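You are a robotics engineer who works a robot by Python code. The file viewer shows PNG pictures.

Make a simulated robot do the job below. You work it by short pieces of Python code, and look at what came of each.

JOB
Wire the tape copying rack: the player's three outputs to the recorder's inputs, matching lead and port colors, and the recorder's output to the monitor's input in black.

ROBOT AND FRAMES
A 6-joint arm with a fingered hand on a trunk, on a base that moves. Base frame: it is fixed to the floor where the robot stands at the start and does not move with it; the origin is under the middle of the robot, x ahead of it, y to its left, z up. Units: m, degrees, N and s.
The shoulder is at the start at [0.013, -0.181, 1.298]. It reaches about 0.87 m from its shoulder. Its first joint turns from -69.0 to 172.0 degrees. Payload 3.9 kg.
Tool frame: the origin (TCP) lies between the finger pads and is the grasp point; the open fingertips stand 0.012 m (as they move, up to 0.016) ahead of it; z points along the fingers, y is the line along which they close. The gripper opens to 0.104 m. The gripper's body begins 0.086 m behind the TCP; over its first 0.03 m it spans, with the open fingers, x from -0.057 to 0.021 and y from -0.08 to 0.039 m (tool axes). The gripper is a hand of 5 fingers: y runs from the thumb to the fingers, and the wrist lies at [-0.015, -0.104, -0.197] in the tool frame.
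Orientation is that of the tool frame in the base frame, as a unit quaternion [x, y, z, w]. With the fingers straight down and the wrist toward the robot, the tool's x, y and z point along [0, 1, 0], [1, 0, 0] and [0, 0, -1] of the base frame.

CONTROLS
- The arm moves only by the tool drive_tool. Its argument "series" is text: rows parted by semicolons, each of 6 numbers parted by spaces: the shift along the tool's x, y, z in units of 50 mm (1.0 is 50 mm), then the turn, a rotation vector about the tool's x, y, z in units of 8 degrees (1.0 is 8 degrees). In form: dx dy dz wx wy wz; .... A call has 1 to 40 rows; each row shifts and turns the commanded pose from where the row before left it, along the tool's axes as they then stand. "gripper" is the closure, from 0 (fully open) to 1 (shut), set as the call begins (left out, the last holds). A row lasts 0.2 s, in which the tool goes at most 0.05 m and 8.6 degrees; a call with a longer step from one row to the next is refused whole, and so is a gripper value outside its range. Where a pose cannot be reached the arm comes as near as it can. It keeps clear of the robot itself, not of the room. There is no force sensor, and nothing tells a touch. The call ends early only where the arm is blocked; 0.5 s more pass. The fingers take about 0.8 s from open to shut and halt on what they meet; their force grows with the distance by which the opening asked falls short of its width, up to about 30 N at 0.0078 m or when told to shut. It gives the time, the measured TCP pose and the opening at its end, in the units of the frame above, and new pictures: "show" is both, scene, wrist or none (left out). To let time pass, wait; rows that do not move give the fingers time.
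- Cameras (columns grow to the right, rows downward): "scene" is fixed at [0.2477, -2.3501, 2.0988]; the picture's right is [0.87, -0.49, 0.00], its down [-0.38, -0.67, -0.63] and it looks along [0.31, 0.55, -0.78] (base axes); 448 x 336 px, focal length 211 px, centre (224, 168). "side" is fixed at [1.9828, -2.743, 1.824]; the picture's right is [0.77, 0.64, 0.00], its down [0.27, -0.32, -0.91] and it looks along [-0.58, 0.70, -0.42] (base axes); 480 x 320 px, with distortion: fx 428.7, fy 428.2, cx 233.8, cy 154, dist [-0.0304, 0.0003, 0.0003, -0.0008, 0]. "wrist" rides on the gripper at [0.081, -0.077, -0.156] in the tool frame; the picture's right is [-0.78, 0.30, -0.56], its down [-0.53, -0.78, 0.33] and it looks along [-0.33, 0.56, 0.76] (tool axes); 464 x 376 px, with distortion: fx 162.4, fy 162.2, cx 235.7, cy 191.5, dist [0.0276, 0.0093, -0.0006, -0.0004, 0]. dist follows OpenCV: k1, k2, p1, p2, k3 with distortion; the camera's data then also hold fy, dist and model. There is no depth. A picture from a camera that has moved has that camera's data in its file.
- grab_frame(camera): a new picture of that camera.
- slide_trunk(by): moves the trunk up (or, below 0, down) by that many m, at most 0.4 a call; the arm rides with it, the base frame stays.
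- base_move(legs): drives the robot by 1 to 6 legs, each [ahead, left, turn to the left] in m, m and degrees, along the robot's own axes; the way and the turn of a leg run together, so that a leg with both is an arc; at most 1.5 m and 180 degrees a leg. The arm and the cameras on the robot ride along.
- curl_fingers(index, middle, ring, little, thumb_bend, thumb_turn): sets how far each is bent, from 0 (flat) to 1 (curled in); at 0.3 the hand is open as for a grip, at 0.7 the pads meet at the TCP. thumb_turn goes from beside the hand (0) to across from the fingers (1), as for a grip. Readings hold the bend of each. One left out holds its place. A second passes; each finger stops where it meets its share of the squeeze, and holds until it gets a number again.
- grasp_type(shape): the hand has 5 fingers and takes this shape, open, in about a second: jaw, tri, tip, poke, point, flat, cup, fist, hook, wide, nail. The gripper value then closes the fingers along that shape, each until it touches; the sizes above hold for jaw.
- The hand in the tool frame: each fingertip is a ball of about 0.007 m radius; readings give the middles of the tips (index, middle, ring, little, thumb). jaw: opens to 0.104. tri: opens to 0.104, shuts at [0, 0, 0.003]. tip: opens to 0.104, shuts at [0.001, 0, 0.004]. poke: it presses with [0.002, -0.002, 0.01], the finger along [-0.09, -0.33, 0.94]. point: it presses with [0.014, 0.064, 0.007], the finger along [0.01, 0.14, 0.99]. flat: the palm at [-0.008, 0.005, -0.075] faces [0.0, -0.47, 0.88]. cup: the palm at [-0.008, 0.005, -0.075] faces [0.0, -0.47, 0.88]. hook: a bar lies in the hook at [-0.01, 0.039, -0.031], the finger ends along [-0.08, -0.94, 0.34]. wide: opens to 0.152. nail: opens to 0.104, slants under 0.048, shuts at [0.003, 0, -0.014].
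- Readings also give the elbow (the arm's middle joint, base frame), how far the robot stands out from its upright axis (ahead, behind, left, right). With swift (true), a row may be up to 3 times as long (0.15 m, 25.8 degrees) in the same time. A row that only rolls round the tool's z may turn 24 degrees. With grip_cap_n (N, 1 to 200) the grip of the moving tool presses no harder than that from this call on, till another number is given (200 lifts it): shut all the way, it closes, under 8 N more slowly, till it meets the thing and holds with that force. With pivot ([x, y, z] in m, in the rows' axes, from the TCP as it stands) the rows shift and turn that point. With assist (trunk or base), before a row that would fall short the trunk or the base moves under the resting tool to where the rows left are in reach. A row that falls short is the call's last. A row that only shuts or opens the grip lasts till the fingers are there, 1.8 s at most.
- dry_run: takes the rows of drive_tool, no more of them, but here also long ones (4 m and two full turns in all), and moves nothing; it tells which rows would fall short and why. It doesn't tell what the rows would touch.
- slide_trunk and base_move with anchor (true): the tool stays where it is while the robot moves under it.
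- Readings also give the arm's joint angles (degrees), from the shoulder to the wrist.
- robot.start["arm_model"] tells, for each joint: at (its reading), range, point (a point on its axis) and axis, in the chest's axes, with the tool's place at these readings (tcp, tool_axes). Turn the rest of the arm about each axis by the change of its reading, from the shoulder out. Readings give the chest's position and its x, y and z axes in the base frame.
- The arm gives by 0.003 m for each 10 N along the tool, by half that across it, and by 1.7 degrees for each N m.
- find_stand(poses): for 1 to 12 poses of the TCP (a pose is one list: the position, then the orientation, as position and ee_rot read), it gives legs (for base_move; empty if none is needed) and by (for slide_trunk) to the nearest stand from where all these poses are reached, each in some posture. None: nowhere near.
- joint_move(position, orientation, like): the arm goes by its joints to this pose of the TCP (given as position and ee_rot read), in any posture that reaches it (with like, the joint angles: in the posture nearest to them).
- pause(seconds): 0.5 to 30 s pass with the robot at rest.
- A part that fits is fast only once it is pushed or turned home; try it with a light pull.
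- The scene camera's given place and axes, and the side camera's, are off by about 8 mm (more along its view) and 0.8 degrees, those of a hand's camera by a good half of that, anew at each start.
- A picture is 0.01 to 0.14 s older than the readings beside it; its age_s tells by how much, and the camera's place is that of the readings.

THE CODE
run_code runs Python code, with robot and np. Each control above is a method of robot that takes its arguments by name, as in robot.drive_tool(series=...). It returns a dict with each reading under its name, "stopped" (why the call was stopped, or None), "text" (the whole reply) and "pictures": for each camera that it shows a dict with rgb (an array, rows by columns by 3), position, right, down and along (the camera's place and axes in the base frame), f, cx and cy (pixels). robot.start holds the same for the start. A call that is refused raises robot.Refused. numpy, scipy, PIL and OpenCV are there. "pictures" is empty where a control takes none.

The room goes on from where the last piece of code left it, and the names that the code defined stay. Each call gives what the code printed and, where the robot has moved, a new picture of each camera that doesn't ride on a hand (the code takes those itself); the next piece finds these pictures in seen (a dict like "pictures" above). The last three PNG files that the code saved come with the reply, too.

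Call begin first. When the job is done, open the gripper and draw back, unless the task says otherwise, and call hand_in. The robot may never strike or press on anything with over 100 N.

Request:
begin()

```text
The code runs in /workdir/runs/start0.
time: 0.0
position: [0.4029, -0.2643, 1.0536]
ee_rot: [0.707, 0.707, 0.0, -0.001]
gripper_width: 0.1036
shape: jaw
bend: [0.3, 0.3, 0.3, 0.3, 0.3, 0.97]
fingertips: [[0.0064, 0.058, 0.0033], [-0.0111, 0.0588, 0.0042], [-0.0288, 0.0593, 0.0002], [-0.0431, 0.0569, -0.0197], [-0.0001, -0.0583, 0.0027]]
joint angles: [14.3, 56.2, 0.0, 125.7, -130.3, 88.7, -151.1]
elbow: [0.0834, -0.4559, 1.1283]
trunk travel left (down, up): [-0.4, 0.057]
robot x, y, heading: [-0.0008, 0.0007, -0.2]
stands out: [0.478, 0.284, 0.284, 0.541]
chest position: [-0.0277, -0.005, 1.2974]
chest axes: [[0.9999, 0.0, -0.0101], [0.0, 1.0, 0.0034], [0.0101, -0.0034, 0.9999]]
at 0 s; pictures: scene, side
```

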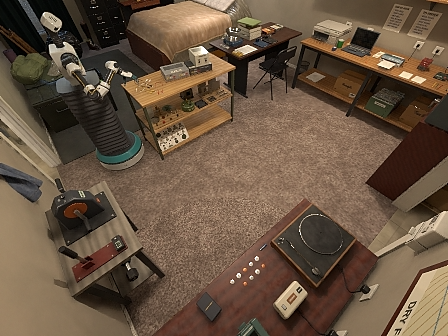

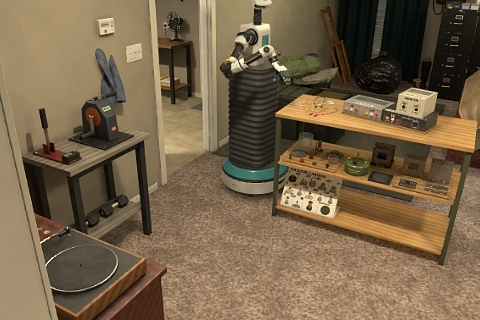

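```python
from PIL import Image
import cv2, json
print(robot.start.keys())
for k,v in robot.start.items():
    if k not in('pictures','text'): print(k,v)
for c in ['scene','side','wrist']:
    r=robot.grab_frame(camera=c)
    p=r['pictures'][c]
    print(c,{k:v for k,v in p.items() if k!='rgb'})
    im=Image.fromarray(p['rgb'])
    if c=='scene': im=im.crop((90,20,260,180)).resize((1020,960),Image.LANCZOS)
    elif c=='side': im=im.crop((260,60,480,170)).resize((1320,660),Image.LANCZOS)
    else: im=im.resize((928,752),Image.LANCZOS)
    im.save(c+'.png')
```

```text
dict_keys(['stopped', 'text', 'time', 'position', 'ee_rot', 'gripper_width', 'shape', 'bend', 'fingertips', 'joint angles', 'elbow', 'trunk travel left (down, up)', 'robot x, y, heading', 'stands out', 'chest position', 'chest axes', 'pictures', 'arm_model'])
stopped None
time 0.0
position [0.4029, -0.2643, 1.0536]
ee_rot [0.707, 0.707, 0.0, -0.001]
gripper_width 0.1036
shape jaw
bend [0.3, 0.3, 0.3, 0.3, 0.3, 0.97]
fingertips [[0.0064, 0.058, 0.0033], [-0.0111, 0.0588, 0.0042], [-0.0288, 0.0593, 0.0002], [-0.0431, 0.0569, -0.0197], [-0.0001, -0.0583, 0.0027]]
joint angles [14.3, 56.2, 0.0, 125.7, -130.3, 88.7, -151.1]
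elbow [0.0834, -0.4559, 1.1283]
trunk travel left (down, up) [-0.4, 0.057]
robot x, y, heading [-0.0008, 0.0007, -0.2]
stands out [0.478, 0.284, 0.284, 0.541]
chest position [-0.0277, -0.005, 1.2974]
chest axes [[0.9999, 0.0, -0.0101], [0.0, 1.0, 0.0034], [0.0101, -0.0034, 0.9999]]
arm_model {'at': [14.32, 56.24, 0.0, 125.67, -130.26, 88.74, -151.07], 'range': [[-66.0, 170.0], [-23.0, 147.0], [0.0, 0.0], [2.0, 144.0], [-164.0, 164.0], [-115.0, 115.0], [-172.0, 172.0]], 'point': [[0.0396, -0.1072, 0.0014], [0.0396, -0.1769, 0.0017], [0.0532, -0.2596, -0.0515], [0.1141, -0.4526, -0.1682], [0.2028, -0.4257, -0.127], [0.3248, -0.2715, -0.0397], [0.3584, -0.2717, -0.0833]], 'axis': [[0.0, -1.0, 0.0034], [-0.9688, -0.0008, -0.2477], [0.0, 0.0, 0.0], [-0.206, -0.5529, 0.8074], [0.7069, 0.4865, 0.5135], [-0.3833, 0.8736, -0.3], [0.6099, -0.0045, -0.7924]], 'slides': [False, False, False, False, False, False, False], 'tcp': [0.4313, -0.2576, -0.236], 'tool_axes': [[0.0001, 1.0, -0.0056], [0.9999, 0.0, 0.0102], [0.0102, -0.0056, -0.9999]]}
scene {'position': array([ 0.2477, -2.3501,  2.0988]), 'right': array([ 0.8694, -0.4942,  0.    ]), 'down': array([-0.3832, -0.6741, -0.6315]), 'along': array([ 0.3121,  0.549 , -0.7754]), 'f': 210.6, 'cx': 224.0, 'cy': 168.0, 'age_s': 0.077}
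side {'position': array([ 1.9828, -2.743 ,  1.824 ]), 'right': array([0.7676, 0.641 , 0.    ]), 'down': array([ 0.2688, -0.3219, -0.9078]), 'along': array([-0.5819,  0.6968, -0.4194]), 'f': 428.7, 'cx': 233.8, 'cy': 154.0, 'fy': 428.2, 'dist': array([-0.0304,  0.0003,  0.0003, -0.0008,  0.    ]), 'model': 'radial', 'age_s': 0.056}
wrist {'position': array([ 0.3245, -0.1844,  1.2091]), 'right': array([ 0.2955, -0.7768,  0.5561]), 'down': array([-0.7773, -0.534 , -0.3328]), 'along': array([ 0.5554, -0.3338, -0.7616]), 'f': 162.4, 'cx': 235.7, 'cy': 191.5, 'fy': 162.2, 'dist': array([ 0.0276,  0.0093, -0.0006, -0.0004,  0.    ]), 'model': 'radial', 'age_s': 0.043}
at 0 s; pictures: scene.png, side.png, wrist.png
```

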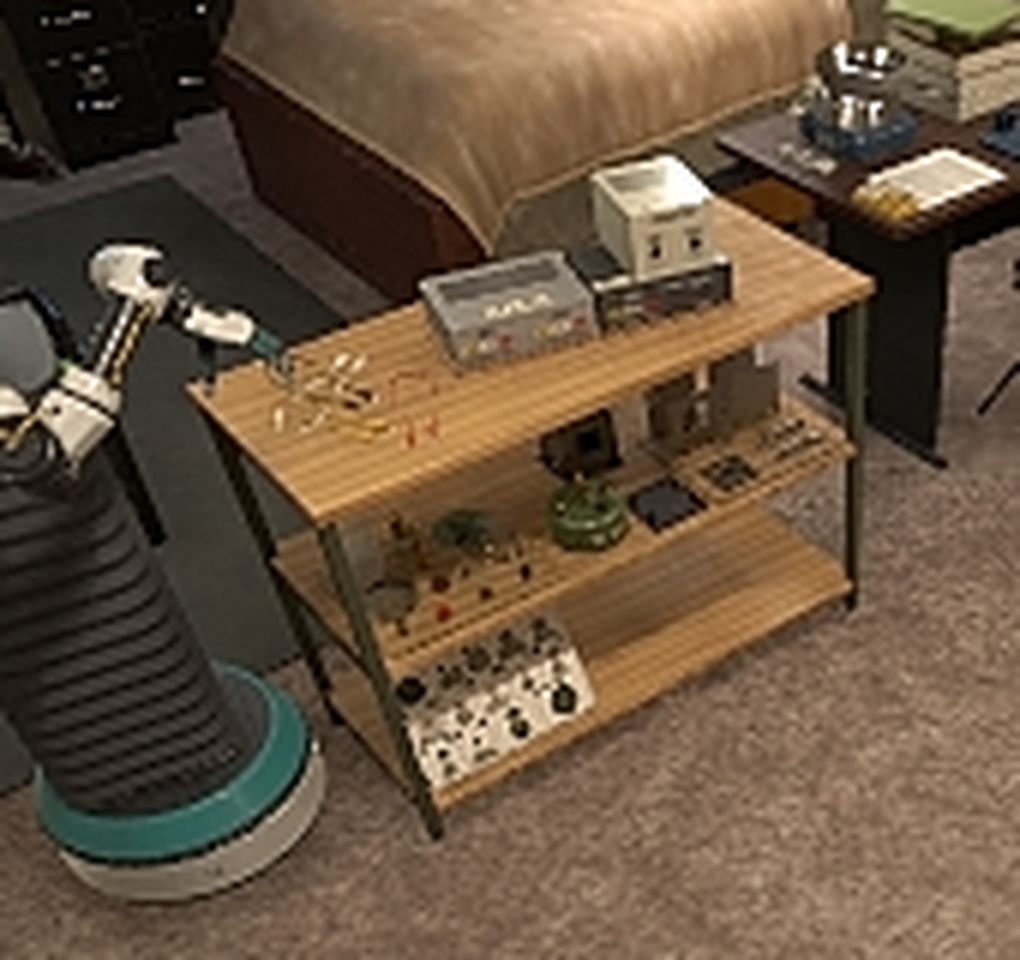

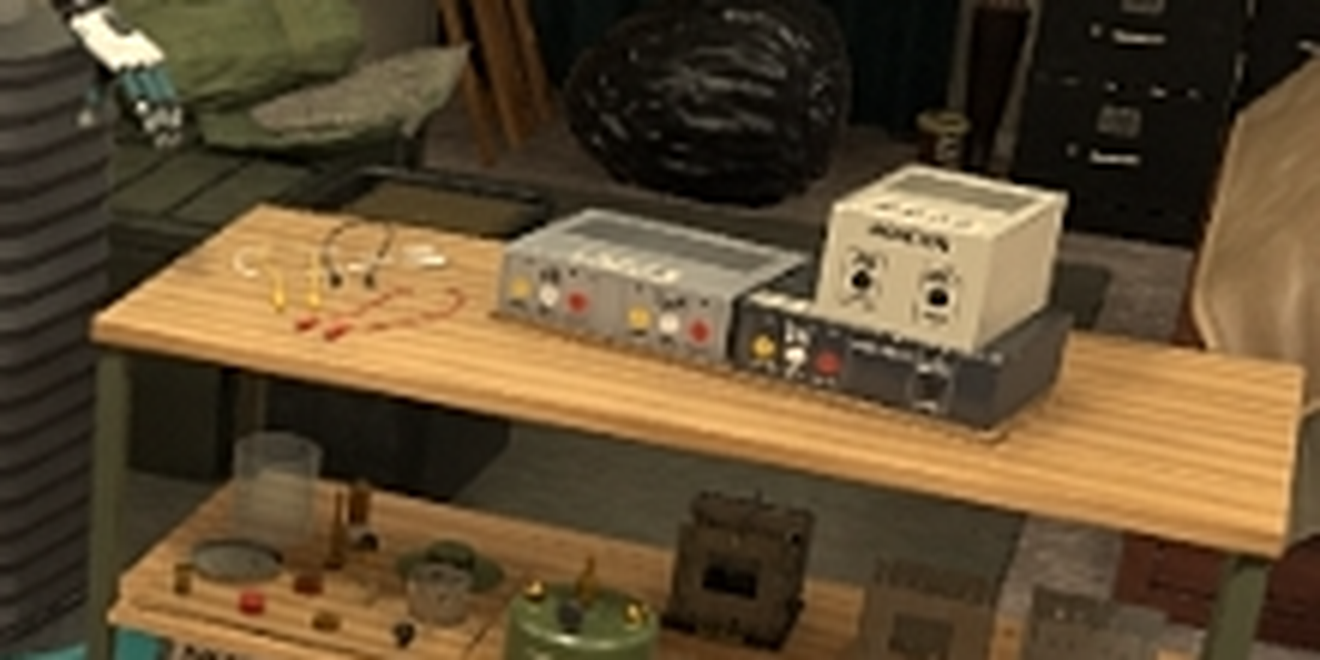

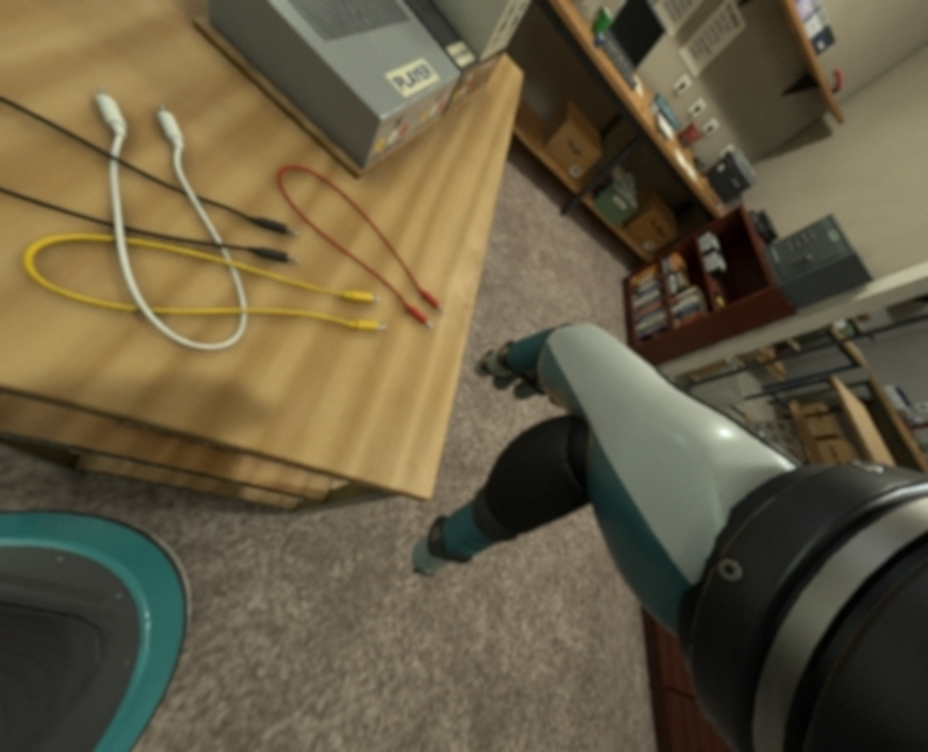

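```python
from scipy.spatial.transform import Rotation as Rot
np.set_printoptions(precision=4,suppress=True,linewidth=150)
def KD(p):
    K=np.array([[p['f'],0,p['cx']],[0,p.get('fy',p['f']),p['cy']],[0,0,1.]])
    D=np.array(p.get('dist',np.zeros(5)),float)
    return K,D
def camR(p): return np.array([p['right'],p['down'],p['along']]).T
def ray(p,u,v):
    K,D=KD(p)
    n=cv2.undistortPointsIter(np.array([[[u,v]]],float),K,D,None,None,(3,100,1e-9))[0,0]
    d=camR(p)@np.array([n[0],n[1],1]); return np.array(p['position']),d/np.linalg.norm(d)
def proj(p,X):
    K,D=KD(p); X=np.atleast_2d(X)
    Xc=(X-p['position'])@camR(p)
    uv,_=cv2.projectPoints(Xc.reshape(-1,1,3),np.zeros(3),np.zeros(3),K,D)
    return uv.reshape(-1,2)
def onz(p,u,v,z):
    o,d=ray(p,u,v); return o+d*(z-o[2])/d[2]
def tri(obs):
    A=np.zeros((3,3));b=np.zeros(3);rs=[]
    for p,u,v in obs:
        o,d=ray(p,u,v);M=np.eye(3)-np.outer(d,d);A+=M;b+=M@o;rs.append((o,M))
    X=np.linalg.solve(A,b)
    return X,[round(float(np.linalg.norm(M@(X-o))),4) for o,M in rs]
P0={c:robot.grab_frame(camera=c)['pictures'][c] for c in ['scene','side','wrist']}
sc=lambda u,v:(P0['scene'],90+u/6,20+v/6)
sd=lambda u,v:(P0['side'],260+u/6,60+v/6)
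wr=lambda u,v:(P0['wrist'],u/2,v/2)
print('near right',tri([sc(318,520),sd(92,320),wr(432,497)]))
print('near left',tri([sc(188,388),sd(258,205)]))
print('far right',tri([sc(874,280),sd(1285,540),wr(522,72)]))
print('player corner',tri([sc(458,370),sd(497,312),wr(362,168)]))
print('player top corner',tri([sc(452,335),sd(505,252),wr(380,122)]))
print('red plug',tri([sc(410,435),sd(308,324),wr(417,315)]))
print('mon top',tri([sc(638,215),sd(835,205)]))
print('mon port',tri([sc(655,247),sd(862,280)]))
print('mon port2',tri([sc(695,238),sd(938,298)]))
print('rec red',tri([sc(652,300),sd(828,363)]))
print('pl red',tri([sc(580,322),sd(700,331)]))
```

```text
near right (array([ 0.4181, -0.3701,  0.8349]), [0.0216, 0.0312, 0.0163])
near left (array([0.3357, 0.0839, 0.8669]), [0.0196, 0.0196])
far right (array([ 1.641 , -0.1512,  0.8475]), [0.034, 0.0309, 0.0122])
player corner (array([ 0.7761, -0.0722,  0.8606]), [0.0238, 0.0326, 0.016])
player top corner (array([ 0.7776, -0.0745,  0.9312]), [0.0236, 0.0299, 0.0156])
red plug (array([ 0.6261, -0.2397,  0.8537]), [0.0268, 0.033, 0.0135])
mon top (array([ 1.1511, -0.1604,  1.0865]), [0.0225, 0.0225])
mon port (array([ 1.1861, -0.1425,  1.0126]), [0.0257, 0.0257])
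mon port2 (array([ 1.2657, -0.1483,  1.013 ]), [0.0264, 0.0264])
rec red (array([ 1.1682, -0.1478,  0.9196]), [0.0264, 0.0264])
pl red (array([ 1.023 , -0.1384,  0.9142]), [0.0217, 0.0217])
at 0 s; pictures: none, as the robot has not moved
```

```python
import time
S={'r':robot.start}
def upd(r):
    S['r']=r
    if r.get('stopped'): print('STOPPED:',r['stopped'])
    return r
def pose():
    r=S['r']; return np.array(r['position']),Rot.from_quat(r['ee_rot']).as_matrix()
def rows_between(p0,R0,p1,R1,step=0.03,ang=6.):
    rv=Rot.from_matrix(R0.T@R1).as_rotvec()
    n=int(max(1,np.ceil(np.linalg.norm(p1-p0)/step),np.ceil(np.degrees(np.linalg.norm(rv))/ang)))
    rows=[];R=R0.copy()
    for i in range(n):
        d=R.T@(p1-p0)/n
        rows.append(np.r_[d/0.05,np.degrees(rv/n)/8])
        R=R@Rot.from_rotvec(rv/n).as_matrix()
    return rows
def ser(rows): return '; '.join(' '.join('%.5f'%x for x in r) for r in rows)
def st():
    r=S['r']; print('t',r['time'],'pos',r['position'],'q',r['ee_rot'],'w',r['gripper_width'],'J',r['joint angles'],'elbow',r['elbow'])
def move(p1,R1=None,step=0.03,ang=6.,check=True,**kw):
    p0,R0=pose()
    if R1 is None: R1=R0
    rows=rows_between(p0,R0,np.array(p1,float),R1,step,ang)
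    for i in range(0,len(rows),40):
        r=upd(robot.drive_tool(series=ser(rows[i:i+40]),**kw))
        if r.get('stopped'): break
    p,R=pose()
    e=np.linalg.norm(p-p1);a=np.degrees(Rot.from_matrix(R.T@R1).magnitude())
    if check and (e>0.003 or a>1.2): print('off by',e,a,r['text'][:400])
    return r
def dry(p1,R1=None):
    p0,R0=pose()
    if R1 is None: R1=R0
    rows=rows_between(p0,R0,np.array(p1,float),R1,0.05,8)
    return robot.dry_run(series=ser(rows[:40]))['text']
SH=[]
def snap(name=None,scale=2,crop=None):
    r=robot.grab_frame(camera='wrist'); p=dict(r['pictures']['wrist'])
    if 'position' in r: S['r']={**S['r'],**r}
    p['tcp'],p['R']=pose(); p['base']=S['r'].get('robot x, y, heading'); p['tips']=S['r'].get('fingertips'); p['id']=len(SH)
    SH.append(p)
    if name: show(p,name,scale,crop)
    return p
def show(p,name,scale=2,crop=None):
    im=Image.fromarray(p['rgb'])
    if crop: im=im.crop(crop)
    im.resize((int(im.width*scale),int(im.height*scale)),Image.BICUBIC).save(name+'.png')
r=robot.grab_frame(camera='wrist'); print(r.keys()); print(r['text'])
for sh in ['tri','tip','nail']:
    r=upd(robot.grasp_type(shape=sh)); print(sh,r['bend'],r['fingertips'])
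    for g in [0.6,0.85]:
        r=upd(robot.drive_tool(series='0 0 0 0 0 0;0 0 0 0 0 0;0 0 0 0 0 0',gripper=g)); print('  ',g,r['gripper_width'],r['bend'],r['fingertips'])
    snap(sh)
```

```text
dict_keys(['stopped', 'text', 'taken', 'pictures'])
taken
tri [0.31, 0.3, 0.92, 0.92, 0.3, 0.97] [[0.009, 0.0579, 0.0028], [-0.0089, 0.0588, 0.0042], [-0.0248, -0.0076, -0.0503], [-0.0359, -0.0083, -0.056], [-0.0001, -0.0583, 0.0027]]
   0.6 0.0424 [0.54, 0.54, 0.95, 0.96, 0.52, 1.0] [[0.0095, 0.0277, 0.0037], [-0.0092, 0.0283, 0.0039], [-0.0254, -0.0073, -0.0546], [-0.0375, -0.0089, -0.0623], [0.0001, -0.0296, 0.0025]]
   0.85 0.014 [0.64, 0.64, 0.95, 0.96, 0.65, 1.0] [[0.0089, 0.0141, 0.0037], [-0.0086, 0.0152, 0.004], [-0.0239, -0.0067, -0.0552], [-0.0375, -0.0089, -0.0623], [0.0009, -0.016, 0.0034]]
tip [0.32, 0.92, 0.95, 0.96, 0.34, 0.98] [[0.0021, 0.058, 0.0014], [-0.0091, -0.0029, -0.045], [-0.0239, -0.0067, -0.0552], [-0.0375, -0.0089, -0.0623], [-0.0004, -0.0578, 0.0017]]
   0.6 0.0418 [0.54, 0.93, 0.95, 0.96, 0.55, 1.0] [[-0.0001, 0.0277, 0.0039], [-0.008, -0.0033, -0.047], [-0.0252, -0.0068, -0.0549], [-0.0363, -0.0091, -0.0627], [-0.0002, -0.0291, 0.0024]]
   0.85 0.015 [0.64, 0.93, 0.95, 0.96, 0.65, 1.0] [[0.0008, 0.0154, 0.0041], [-0.009, -0.0031, -0.0469], [-0.0252, -0.0061, -0.0552], [-0.0356, -0.0081, -0.0613], [0.0, -0.0142, 0.0026]]
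nail [0.31, 0.93, 0.95, 0.96, 0.35, 0.98] [[-0.0002, 0.0578, 0.0014], [-0.009, -0.0031, -0.0469], [-0.0252, -0.0061, -0.0552], [-0.0356, -0.0081, -0.0613], [0.0005, -0.0586, 0.0024]]
   0.6 0.0423 [0.64, 0.93, 0.95, 0.96, 0.41, 1.0] [[0.0007, 0.0278, -0.0137], [-0.009, -0.0031, -0.0469], [-0.0252, -0.0061, -0.0552], [-0.0356, -0.0081, -0.0613], [0.0018, -0.0289, -0.0152]]
   0.85 0.0157 [0.73, 0.93, 0.95, 0.96, 0.5, 1.0] [[0.0024, 0.0148, -0.0133], [-0.0084, -0.0031, -0.0468], [-0.0247, -0.0067, -0.0555], [-0.0356, -0.0081, -0.0613], [0.0017, -0.0149, -0.015]]
at 13 s; pictures: scene, side, tri.png, tip.png, nail.png
```

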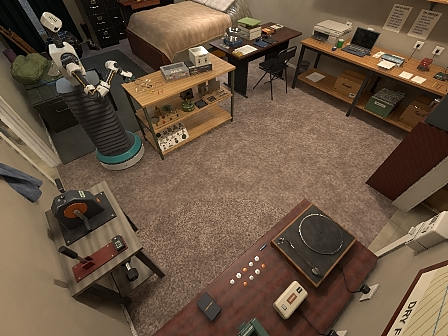

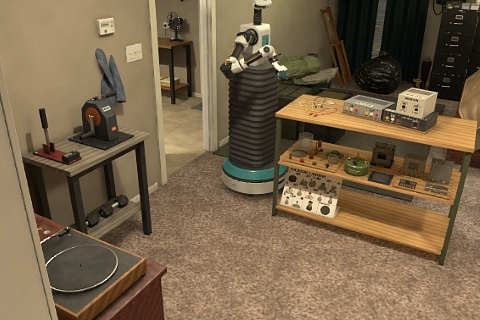

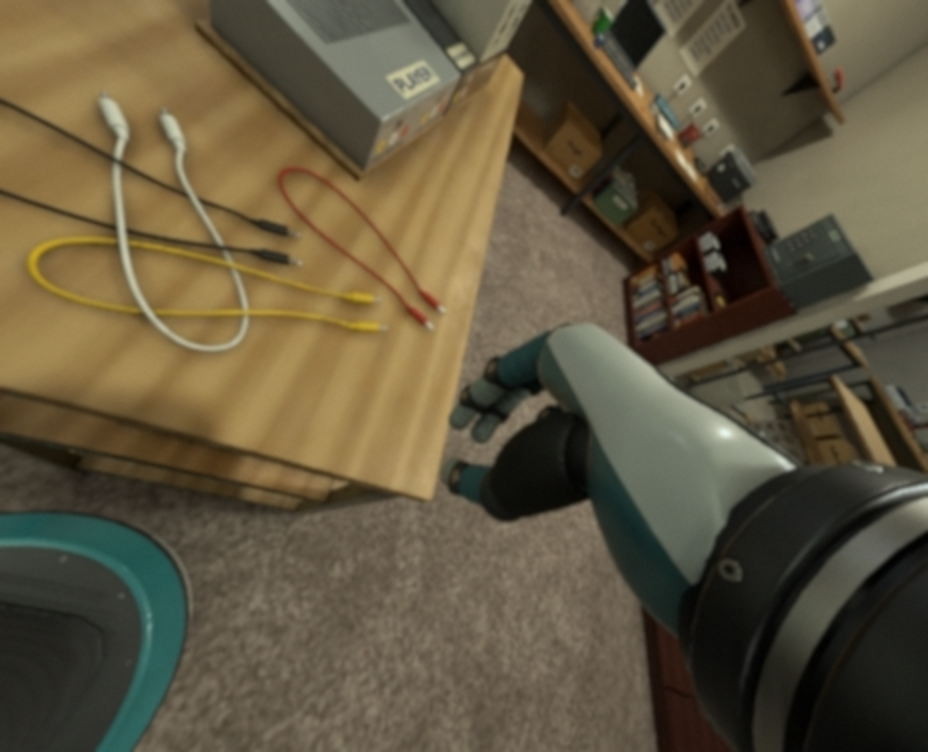

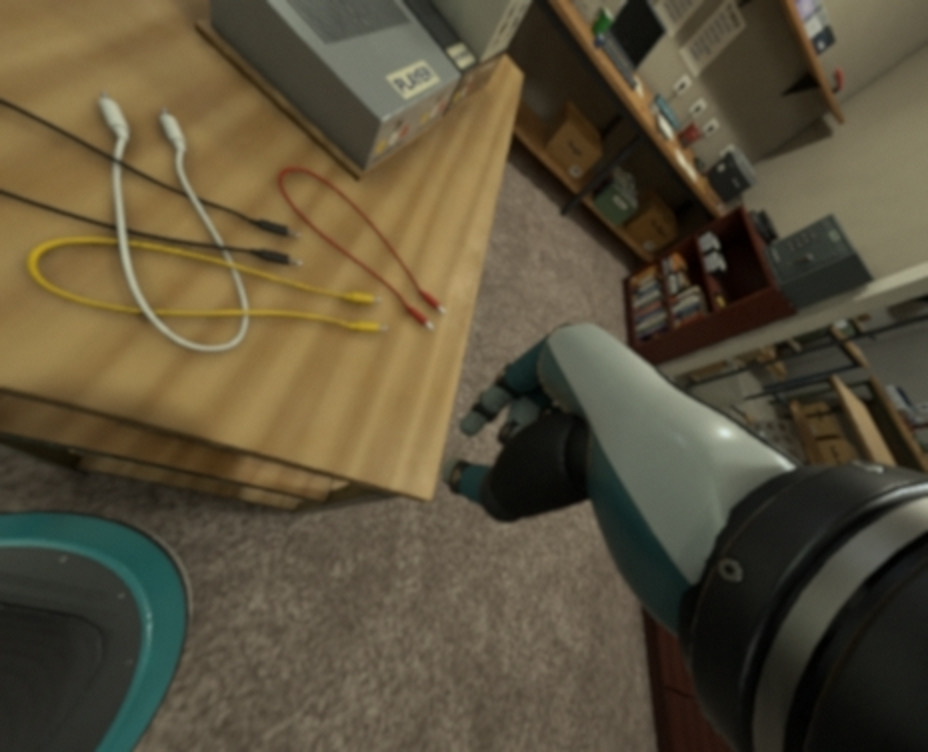

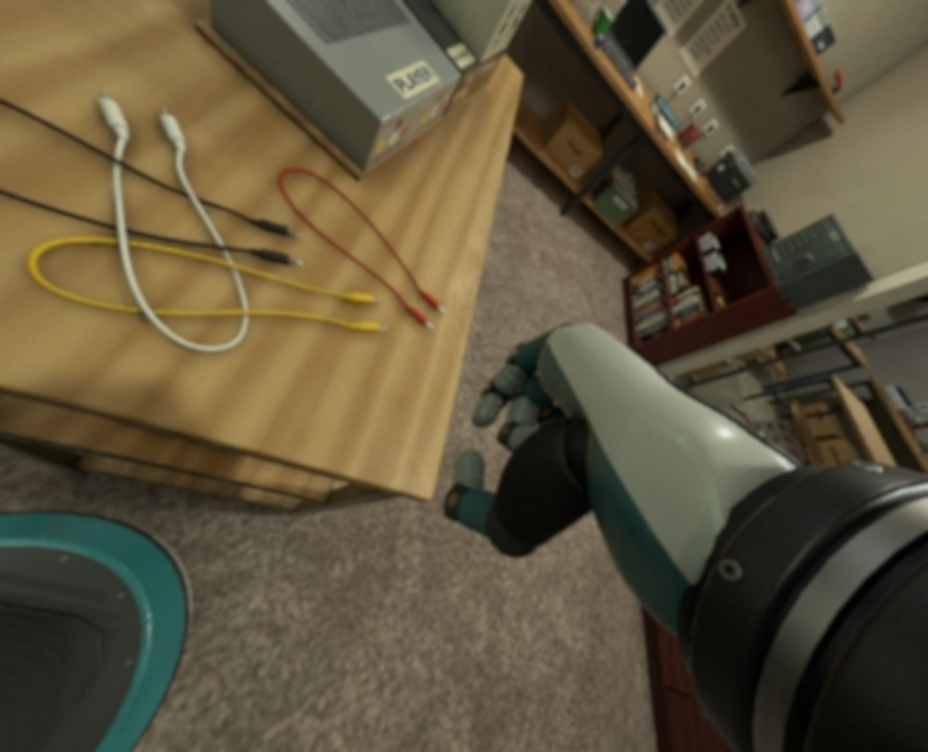

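```python
upd(robot.grasp_type(shape='tri'))
Rd=np.array([[0,1,0],[1,0,0],[0,0,-1.]])
def Rz(a): return Rot.from_euler('z',a,degrees=True).as_matrix()
def Ry(a): return Rot.from_euler('y',a,degrees=True).as_matrix()
def Rx(a): return Rot.from_euler('x',a,degrees=True).as_matrix()
p=snap()
CT=p['R'].T@(p['position']-p['tcp']); CR=p['R'].T@camR(p); print(CT,CR)
for pos,R in [([0.50,-0.15,1.05],Rd),([0.5,-0.1,1.02],Rz(30)@Rd),([0.55,-0.1,1.02],Rz(60)@Rd),([0.5,-0.15,1.0],Rd@Rx(25)),([0.55,-0.2,1.02],Rz(-30)@Rd)]:
    print(pos,dry(pos,R))
```

```text
[ 0.0815 -0.0777 -0.1554] [[-0.776  -0.5359 -0.3327]
 [ 0.2958 -0.775   0.5585]
 [-0.5571  0.335   0.7599]]
[0.5, -0.15, 1.05] would fall short: row 3 (row 3: joint 4, 6 at its end (1 is at the shoulder); short by 0.02 m and 0.0 degrees; no clear posture reaches the last pose from here; it does with the base 0.1 m ahead and 0.0 to the left; it does with the tool turned by [11.0, 11.0, 0.0] degrees about the base axes; with assist the robot looks for a place from which the rows are in reach)
fingertips at the last pose, as now bent (base frame): [[0.557, -0.142, 1.048], [0.554, -0.159, 1.047], [0.492, -0.175, 1.106], [0.491, -0.186, 1.113], [0.44, -0.149, 1.049]]
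[0.5, -0.1, 1.02] would fall short: row 2, 3, 4 (row 2: joint 6 at its end (1 is at the shoulder); short by 0.019 m and 3.0 degrees; another posture of the arm reaches the last pose; with assist the robot looks for a place from which the rows are in reach)
fingertips at the last pose, as now bent (base frame): [[0.546, -0.064, 1.018], [0.551, -0.08, 1.017], [0.506, -0.125, 1.076], [0.51, -0.135, 1.083], [0.448, -0.129, 1.019]]
[0.55, -0.1, 1.02] would fall short: row 2, 3, 4, 5, 6, 7, 8 (row 2: joint 6 at its end (1 is at the shoulder); short by 0.003 m and 1.0 degrees; another posture of the arm reaches the last pose; with assist the robot looks for a place from which the rows are in reach)
fingertips at the last pose, as now bent (base frame): [[0.571, -0.046, 1.018], [0.585, -0.057, 1.017], [0.567, -0.119, 1.076], [0.576, -0.125, 1.083], [0.519, -0.151, 1.019]]
[0.5, -0.15, 1.0] would fall short: row 3, 4 (row 3: joint 5, 6 at its end (1 is at the shoulder); short by 0.022 m and 3.0 degrees; the last pose is in reach with the trunk moved by 0.05 m; with assist the robot looks for a place from which the rows are in reach)
fingertips at the last pose, as now bent (base frame): [[0.551, -0.142, 0.974], [0.547, -0.159, 0.974], [0.516, -0.175, 1.054], [0.518, -0.186, 1.061], [0.445, -0.149, 1.024]]
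[0.55, -0.2, 1.02] would fall short: row 3, 4 (row 3: joint 4 at its end (1 is at the shoulder); short by 0.036 m and 6.0 degrees; the last pose is in reach with the trunk moved by -0.05 m; with assist the robot looks for a place from which the rows are in reach)
fingertips at the last pose, as now bent (base frame): [[0.604, -0.222, 1.018], [0.592, -0.235, 1.017], [0.531, -0.218, 1.076], [0.524, -0.227, 1.083], [0.499, -0.17, 1.019]]
at 14 s; pictures: scene, side
```

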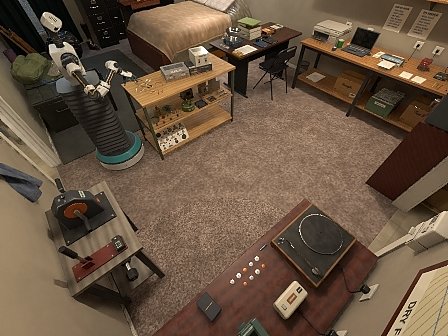

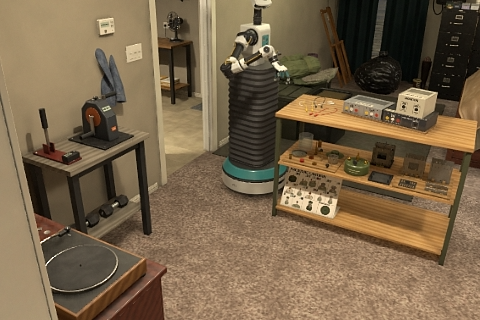

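```python
from scipy.optimize import least_squares
AM=robot.start['arm_model']
AT=np.array(AM['at']);RNG=np.array(AM['range']);PT=np.array(AM['point']);AX=np.array(AM['axis']);TCP0=np.array(AM['tcp']);TA=np.array(AM['tool_axes']).T
IDX=[0,1,3,4,5,6]
for i in IDX: AX[i]/=np.linalg.norm(AX[i])
u,s,vt=np.linalg.svd(TA);TA=u@vt
def rod(a,t):
    K=np.array([[0,-a[2],a[1]],[a[2],0,-a[0]],[-a[1],a[0],0]]);return np.eye(3)+np.sin(t)*K+(1-np.cos(t))*K@K
def fkc(q,full=False):
    R=np.eye(3);t=np.zeros(3);pts=[];axs=[]
    for i in IDX:
        pts.append(R@PT[i]+t);axs.append(R@AX[i])
        Ri=rod(AX[i],np.radians(q[i]-AT[i]));ti=PT[i]-Ri@PT[i]
        t=R@ti+t;R=R@Ri
    if full: return R@TCP0+t,R@TA,np.array(pts),np.array(axs)
    return R@TCP0+t,R@TA
def chest():
    r=S['r'];C=np.array(r['chest axes']).T;u,s,vt=np.linalg.svd(C);return np.array(r['chest position']),u@vt
def ikc(p,R,q0,it=60):
    q=np.array(q0,float)
    for k in range(it):
        pp,RR,pts,axs=fkc(q,True)
        e=np.r_[p-pp,0.3*Rot.from_matrix(R@RR.T).as_rotvec()]
        if np.linalg.norm(e)<2e-4: return q,True
        J=np.vstack([np.cross(axs,pp-pts).T,0.3*axs.T])
        dq=J.T@np.linalg.solve(J@J.T+1e-4*np.eye(6),e)
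        m=np.abs(dq).max()
        if m>0.4:dq*=0.4/m
        q[IDX]+=np.degrees(dq); q=np.clip(q,RNG[:,0],RNG[:,1])
    return q,False
def margin(q): return float(np.min(np.minimum(q-RNG[:,0],RNG[:,1]-q)[IDX]))
rng=np.random.default_rng(0)
def ikall(p,R,ch=None,n=25):
    c,C=ch or chest(); pc=C.T@(np.array(p)-c);Rc=C.T@R;out=[]
    for k in range(n):
        q,ok=ikc(pc,Rc,rng.uniform(RNG[:,0],RNG[:,1]),40)
        if ok and not any(np.abs(q-o).max()<2 for o in out): out.append(q)
    return sorted(out,key=lambda q:-margin(q))
c,C=chest();pp,RR,pts,axs=fkc(S['r']['joint angles'],True);print(c+C@pp,S['r']['position']);print(c+pts@C.T)
print(ikall(*pose()))
q=np.zeros(7);pp,RR,pts,axs=fkc(q,True);print(pp,RR,pts,axs,sep='\n')
```

```text
[ 0.4016 -0.2602  1.0571] [0.403, -0.2632, 1.0541]
[[ 0.0119 -0.1122  1.298 ]
 [ 0.0119 -0.1819  1.2981]
 [ 0.0865 -0.4553  1.1245]
 [ 0.1752 -0.4286  1.1657]
 [ 0.2972 -0.2752  1.2545]
 [ 0.3303 -0.2751  1.2105]]
[array([  14.0897,   56.2379,    0.    ,  125.0474, -130.1704,   88.1318, -151.4254]), array([-30.8597, 116.8497,   0.    , 140.2981,  28.4161, -43.7058,  97.2878]), array([  14.375 ,   16.9751,    0.    ,  138.2313,   17.067 , -113.2302,   13.7848])]
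[ 0.0045 -0.2267 -0.8526]
[[ 0.0001  0.7988 -0.6016]
 [ 1.     -0.0022 -0.0027]
 [-0.0035 -0.6016 -0.7988]]
[[ 0.0396 -0.1072  0.0014]
 [ 0.0396 -0.1769  0.0017]
 [ 0.0696 -0.178  -0.3292]
 [ 0.0398 -0.1784 -0.4262]
 [ 0.0398 -0.2409 -0.6321]
 [ 0.0398 -0.2411 -0.6871]]
[[ 0.     -1.      0.0034]
 [-1.      0.     -0.0004]
 [-0.0001 -1.      0.0035]
 [ 0.0003 -0.0035 -1.    ]
 [-0.0001 -1.      0.0035]
 [ 0.0003 -0.0035 -1.    ]]
at 14 s; pictures: none, as the robot has not moved
```

```python
def ortho(p,x0,x1,y0,y1,z,res,name=None,grid=0.1):
    xs=np.arange(x0,x1,res);ys=np.arange(y1,y0,-res)
    X,Y=np.meshgrid(xs,ys);P=np.c_[X.ravel(),Y.ravel(),np.full(X.size,z)]
    Xc=(P-p['position'])@camR(p)
    K,D=KD(p);zz=np.maximum(Xc[:,2],1e-3);a=Xc[:,0]/zz;b=Xc[:,1]/zz;r2=a*a+b*b
    f=1+D[0]*r2+D[1]*r2*r2
    u=K[0,0]*(a*f+2*D[2]*a*b+D[3]*(r2+2*a*a))+K[0,2];v=K[1,1]*(b*f+D[2]*(r2+2*b*b)+2*D[3]*a*b)+K[1,2]
    u[(Xc[:,2]<0.01)|(r2>6)]=-10
    im=cv2.remap(p['rgb'],u.reshape(X.shape).astype('f4'),v.reshape(X.shape).astype('f4'),cv2.INTER_CUBIC)
    if grid:
        ov=im.copy()
        for gx in np.arange(np.ceil(x0/grid)*grid,x1,grid):
            c=int(round((gx-x0)/res));cv2.line(ov,(c,0),(c,im.shape[0]),(0,255,255),1);cv2.putText(im,'%.2f'%gx,(c+2,12),0,0.4,(0,255,255),1)
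        for gy in np.arange(np.ceil(y0/grid)*grid,y1,grid):
            c=int(round((y1-gy)/res));cv2.line(ov,(0,c),(im.shape[1],c),(0,255,255),1);cv2.putText(im,'%.2f'%gy,(2,c-2),0,0.4,(0,255,255),1)
        im=cv2.addWeighted(im,0.75,ov,0.25,0)
    if name: Image.fromarray(im).save(name+'.png')
    return im
ortho(SH[-1],0.25,1.15,-0.45,0.35,0.853,0.001,'top')
ortho(P0['scene'],-1,2.5,-2.3,0.7,0,0.004,'floor',0.5);
```

```text
at 14 s; pictures: top.png, floor.png
```

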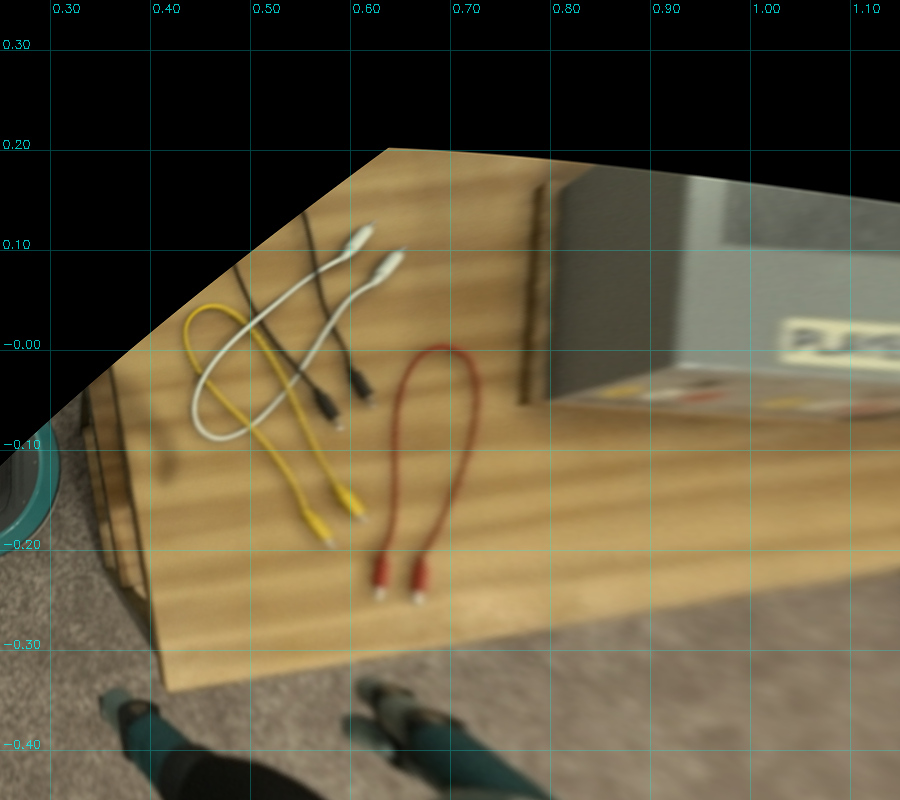

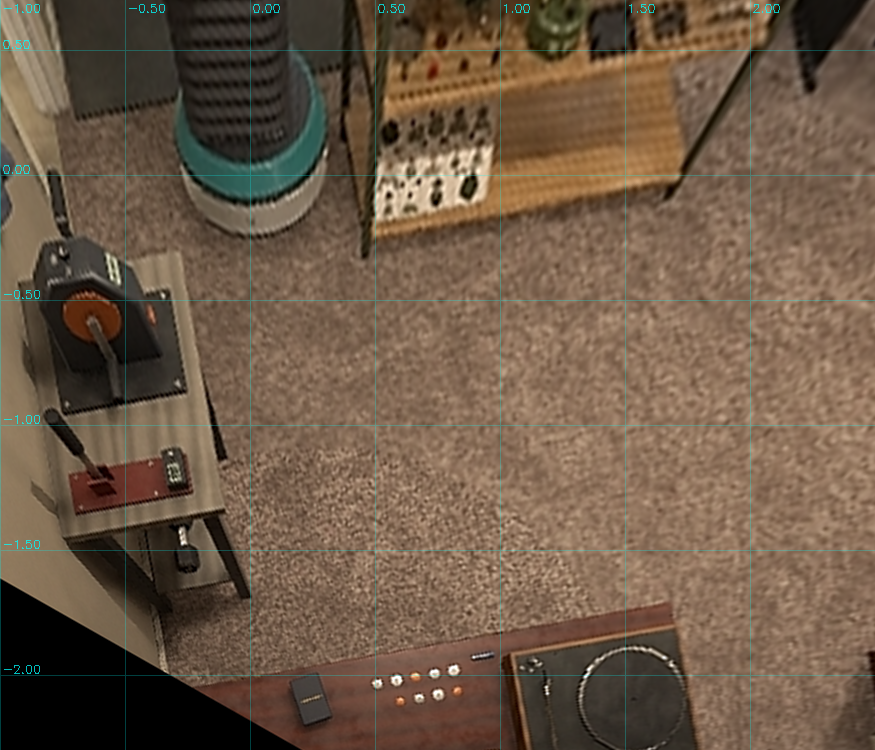

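```python
def Rplug(yaw,tilt,roll=0):
    # plug points along world heading yaw; tool x is tilted up by tilt; roll about the plug axis
    R0=np.array([[1,0,0],[0,-1,0],[0,0,-1.]])
    return Rz(yaw)@Rx(roll)@Ry(-tilt)@R0
def chest_at(x,y,h,dz=0):
    return np.array([x,y,0])+Rz(h)@np.array([-0.027,-0.005,1.297+dz]),Rz(h)
print(Rplug(0,40,0), Rplug(0,40,30)@np.array([0,.6,.8]))
t0=time.time()
for tilt,roll in [(35,0),(35,30)]:
  for h in [90,60,30]:
    for bx in [0.7,0.9,1.1]:
        by=-0.34+0.175*(bx-0.42)-0.37
        o=ikall([1.08,-0.13,0.9],Rplug(85,tilt,roll),chest_at(bx,by,h),n=12)
        print(tilt,roll,h,bx,[ (np.round(q[IDX]).astype(int).tolist()) for q in o])
print(time.time()-t0)
```

```text
[[ 0.766   0.      0.6428]
 [ 0.     -1.      0.    ]
 [ 0.6428  0.     -0.766 ]] [ 0.5142 -0.2132 -0.8307]
35 0 90 0.7 [[14, 5, 87, -36, -74, 109]]
35 0 90 0.9 [[6, -16, 110, 126, 81, -85]]
35 0 90 1.1 []
35 0 60 0.7 [[28, -14, 77, 141, 63, -97]]
35 0 60 0.9 []
35 0 60 1.1 []
35 0 30 0.7 []
35 0 30 0.9 []
35 0 30 1.1 []
35 30 90 0.7 [[13, 20, 95, 6, -82, 115], [14, 39, 88, -155, 76, -66]]
35 30 90 0.9 [[8, -18, 103, -30, -84, 109]]
35 30 90 1.1 []
35 30 60 0.7 [[36, -16, 63, -16, -70, 93]]
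35 30 60 0.9 []
35 30 60 1.1 []
35 30 30 0.7 []
35 30 30 0.9 []
35 30 30 1.1 []
4.615384340286255
at 14 s; pictures: none, as the robot has not moved
```

```python
t0=time.time()
for tilt,roll in [(35,0),(35,30),(0,0)]:
  for h in [75,95,115]:
    for bx in [0.5,0.65,0.8]:
        by=-0.34+0.175*(bx-0.42)-0.37
        o=ikall([1.08,-0.13,0.9],Rplug(85,tilt,roll),chest_at(bx,by,h),n=14)
        print(tilt,roll,h,bx,[ (np.round(q[IDX]).astype(int).tolist()) for q in o])
print(time.time()-t0)
```

```text
35 0 75 0.5 [[45, 10, 36, -31, -45, 103]]
35 0 75 0.65 [[27, -5, 68, -41, -61, 102], [26, 9, 82, 157, 70, -89]]
35 0 75 0.8 [[14, -13, 98, 135, 74, -92]]
35 0 95 0.5 [[19, 34, 65, -9, -58, 111]]
35 0 95 0.65 [[10, 19, 88, -24, -75, 114]]
35 0 95 0.8 [[8, -5, 94, -48, -78, 111], [7, 14, 110, 151, 92, -74]]
35 0 115 0.5 []
35 0 115 0.65 [[-31, 61, 105, 5, -80, 161], [-30, 83, 98, -154, 73, -17], [-61, 117, 95, -139, 55, 16]]
35 0 115 0.8 [[-10, 21, 109, -28, -95, 133]]
35 30 75 0.5 []
35 30 75 0.65 [[31, 5, 73, -1, -75, 98]]
35 30 75 0.8 [[20, -16, 89, -22, -80, 100]]
35 30 95 0.5 [[23, 44, 61, 33, -62, 102], [26, 53, 43, -132, 54, -97]]
35 30 95 0.65 [[7, 35, 94, 19, -76, 122], [8, 52, 82, -143, 67, -64]]
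35 30 95 0.8 [[6, 10, 106, -6, -88, 120], [7, 35, 104, -162, 85, -54]]
35 30 115 0.5 []
35 30 115 0.65 []
35 30 115 0.8 [[-32, 86, 110, -139, 59, 0], [-52, 88, 122, 20, -59, -155], [-54, 118, 110, -140, 42, 35]]
0 0 75 0.5 []
0 0 75 0.65 [[53, -5, 29, -40, -81, 90]]
0 0 75 0.8 [[37, -12, 72, 132, 102, -107], [39, -21, 51, -53, -93, 91]]
0 0 95 0.5 []
0 0 95 0.65 [[34, 16, 62, -24, -97, 88]]
0 0 95 0.8 [[28, -2, 74, -39, -107, 91]]
0 0 115 0.5 [[11, 56, 55, 18, -84, 96], [13, 67, 44, -153, 78, -96]]
0 0 115 0.65 [[2, 65, 77, -150, 98, -73], [1, 50, 87, 16, -106, 113], [-61, 117, 96, 75, -58, 156]]
0 0 115 0.8 []
7.04584264755249
at 14 s; pictures: none, as the robot has not moved
```

```python
p0,R0=pose()
print(dry(p0+[0,0,0.05],Rz(20)@R0)[:100])
move(p0+[0,0,0.04],Rz(15)@R0); st(); snap('a')
move(p0+[0,0,0.04],R0); st()
r=upd(robot.base_move(legs=[[0.02,-0.5,0],[0.18,-0.35,0]])); print(r['text'])
snap('b');
```

```text
every row is in reach
fingertips at the last pose, as now bent (base frame): [[0.454, -0.236, 1.102]
t 15.2 pos [0.4024, -0.2638, 1.0953] q [0.611, 0.792, 0.0, -0.002] w 0.0981 J [19.5, 60.7, 0.0, 121.3, -115.7, 85.6, -165.3] elbow [0.0921, -0.4686, 1.1566]
t 16.2 pos [0.4026, -0.2617, 1.0941] q [0.706, 0.708, -0.001, -0.001] w 0.0981 J [22.1, 55.5, 0.0, 125.9, -126.9, 96.0, -151.1] elbow [0.1119, -0.4545, 1.1338]
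time: 22.5
position: [0.6068, -1.1131, 1.0938]
ee_rot: [0.705, 0.709, -0.001, -0.001]
gripper_width: 0.0981
shape: tri
bend: [0.31, 0.3, 0.95, 0.96, 0.33, 0.97]
fingertips: [[0.0086, 0.0566, 0.0034], [-0.0093, 0.0591, 0.0045], [-0.0247, -0.0067, -0.0555], [-0.0356, -0.0081, -0.0613], [0.0004, -0.0596, 0.002]]
joint angles: [22.0, 55.6, 0.0, 125.8, -126.9, 95.9, -151.3]
elbow: [0.311, -1.3024, 1.1371]
trunk travel left (down, up): [-0.4, 0.057]
robot x, y, heading: [0.1999, -0.8493, 0.2]
stands out: [0.479, 0.284, 0.284, 0.539]
chest position: [0.1764, -0.8549, 1.2966]
chest axes: [[0.9999, 0.0014, -0.0104], [-0.0014, 1.0, 0.0041], [0.0104, -0.0041, 0.9999]]
at 23 s; pictures: scene, side, a.png, b.png
```

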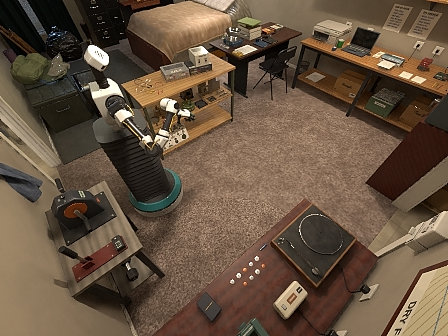

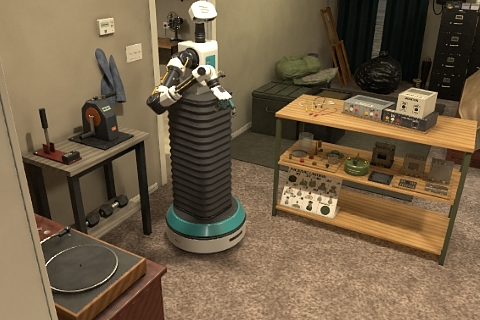

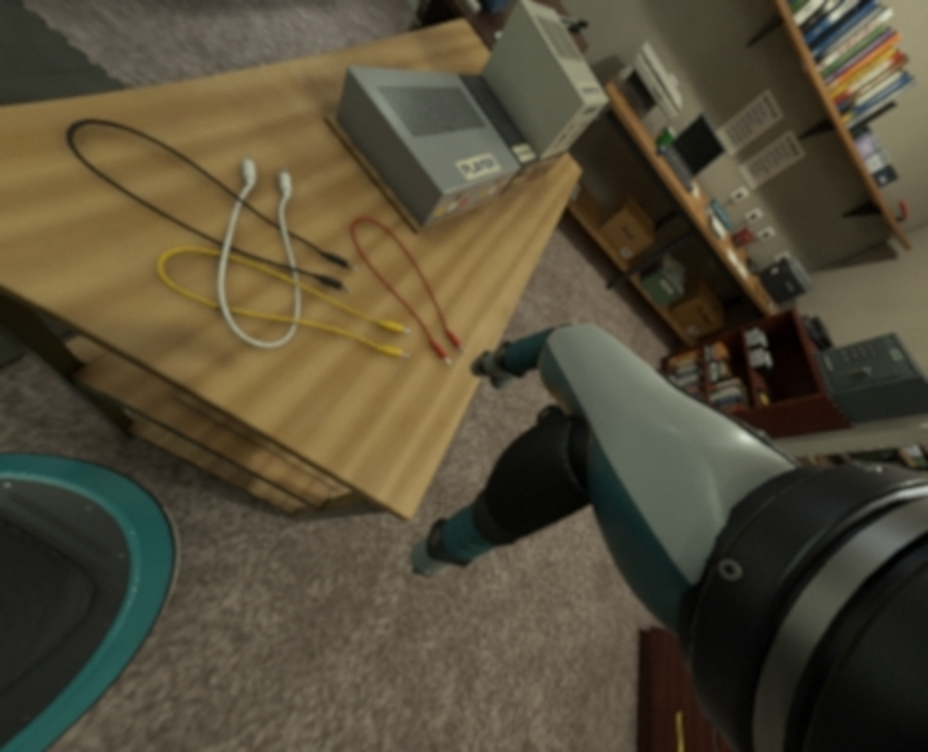

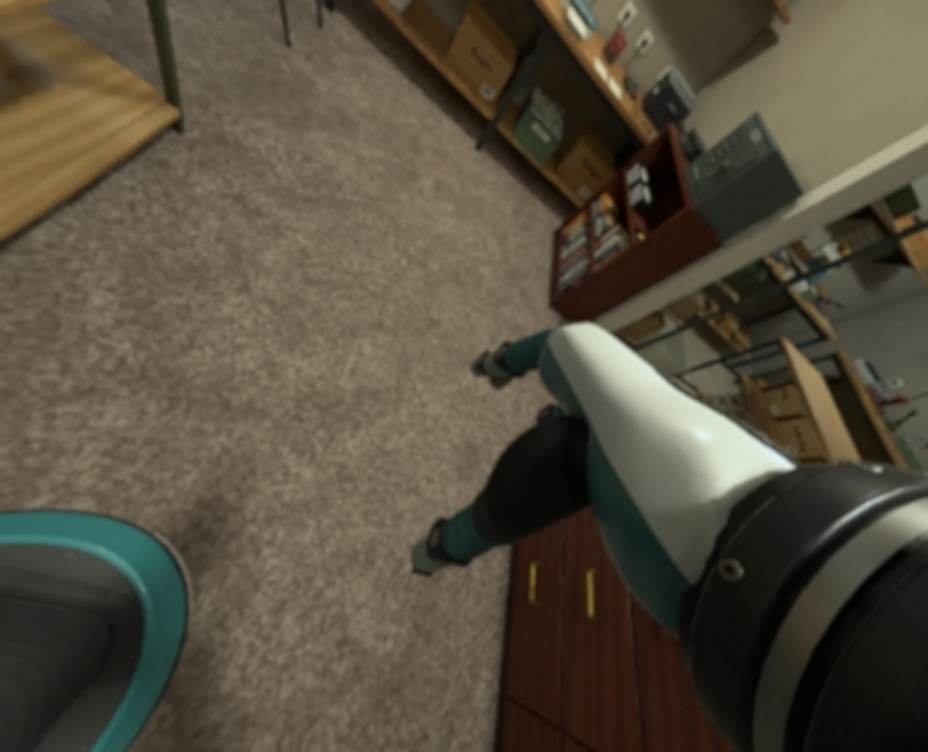

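```python
def base_to(x,y,h,**kw):
    bx,by,bh=S['r']['robot x, y, heading']
    d=Rz(bh).T@np.array([x-bx,y-by,0]); dh=(h-bh+180)%360-180
    legs=[]
    if np.hypot(d[0],d[1])>0.004: legs.append([float(d[0]),float(d[1]),0])
    if abs(dh)>0.4: legs.append([0,0,float(dh)])
    if not legs: return
    r=upd(robot.base_move(legs=legs,**kw)); print('base',r['robot x, y, heading'],r['position']); return r
base_to(0.75,-0.95,95); st(); snap('a')
for pos,R in [([1.05,-0.5,1.05],Rplug(85,45,0)),([1.05,-0.5,1.05],Rplug(85,45,30)),([1.05,-0.5,1.0],Rplug(85,60,30))]:
    print([np.round(q[IDX]).astype(int).tolist() for q in ikall(pos,R)])
```

```text
base [0.7502, -0.9477, 95.6] [0.9719, -0.5223, 1.0938]
t 30.5 pos [0.9719, -0.5223, 1.0938] q [-0.052, 0.999, 0.0, 0.001] w 0.0981 J [21.9, 55.8, 0.0, 125.8, -126.8, 95.7, -151.3] elbow [1.1912, -0.7973, 1.1362]
[[6, -5, 126, -48, -90, 97]]
[[2, 69, 129, -141, 90, -21], [3, 23, 137, 0, -109, 132], [-36, 106, 142, 26, -69, -151]]
[[-9, 10, 131, -21, -81, 137], [-61, 123, 136, 3, -76, -109]]
at 31 s; pictures: scene, side, a.png
```

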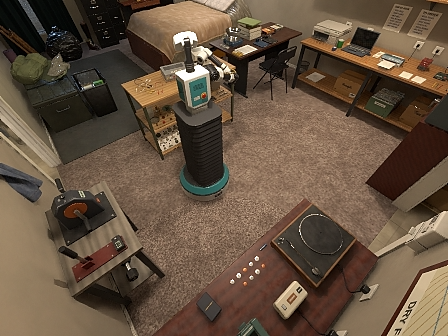

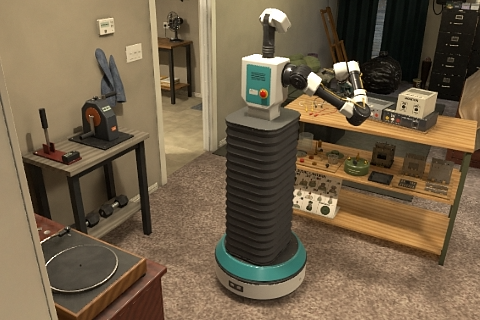

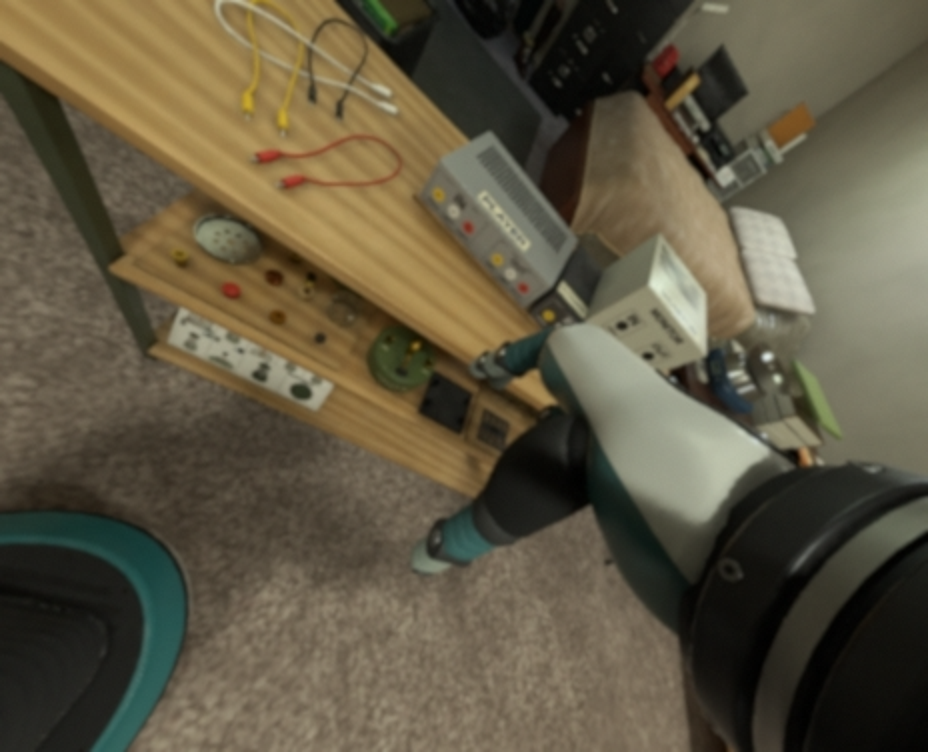

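```python
def quat(R): return Rot.from_matrix(R).as_quat().tolist()
R=Rplug(85,60,30)
r=upd(robot.joint_move(position=[1.05,-0.52,1.03],orientation=quat(R),like=[-9,10,0,131,-21,-81,137])); st(); print(r['stands out'])
snap('a');
```

```text
t 35.1 pos [1.0509, -0.5205, 1.0313] q [0.705, 0.469, 0.203, -0.492] w 0.0981 J [-8.8, 64.3, 0.0, 138.6, -163.0, 90.1, -5.7] elbow [1.2279, -0.8829, 1.1508]
[0.421, 0.318, 0.284, 0.564]
at 35 s; pictures: scene, side, a.png
```

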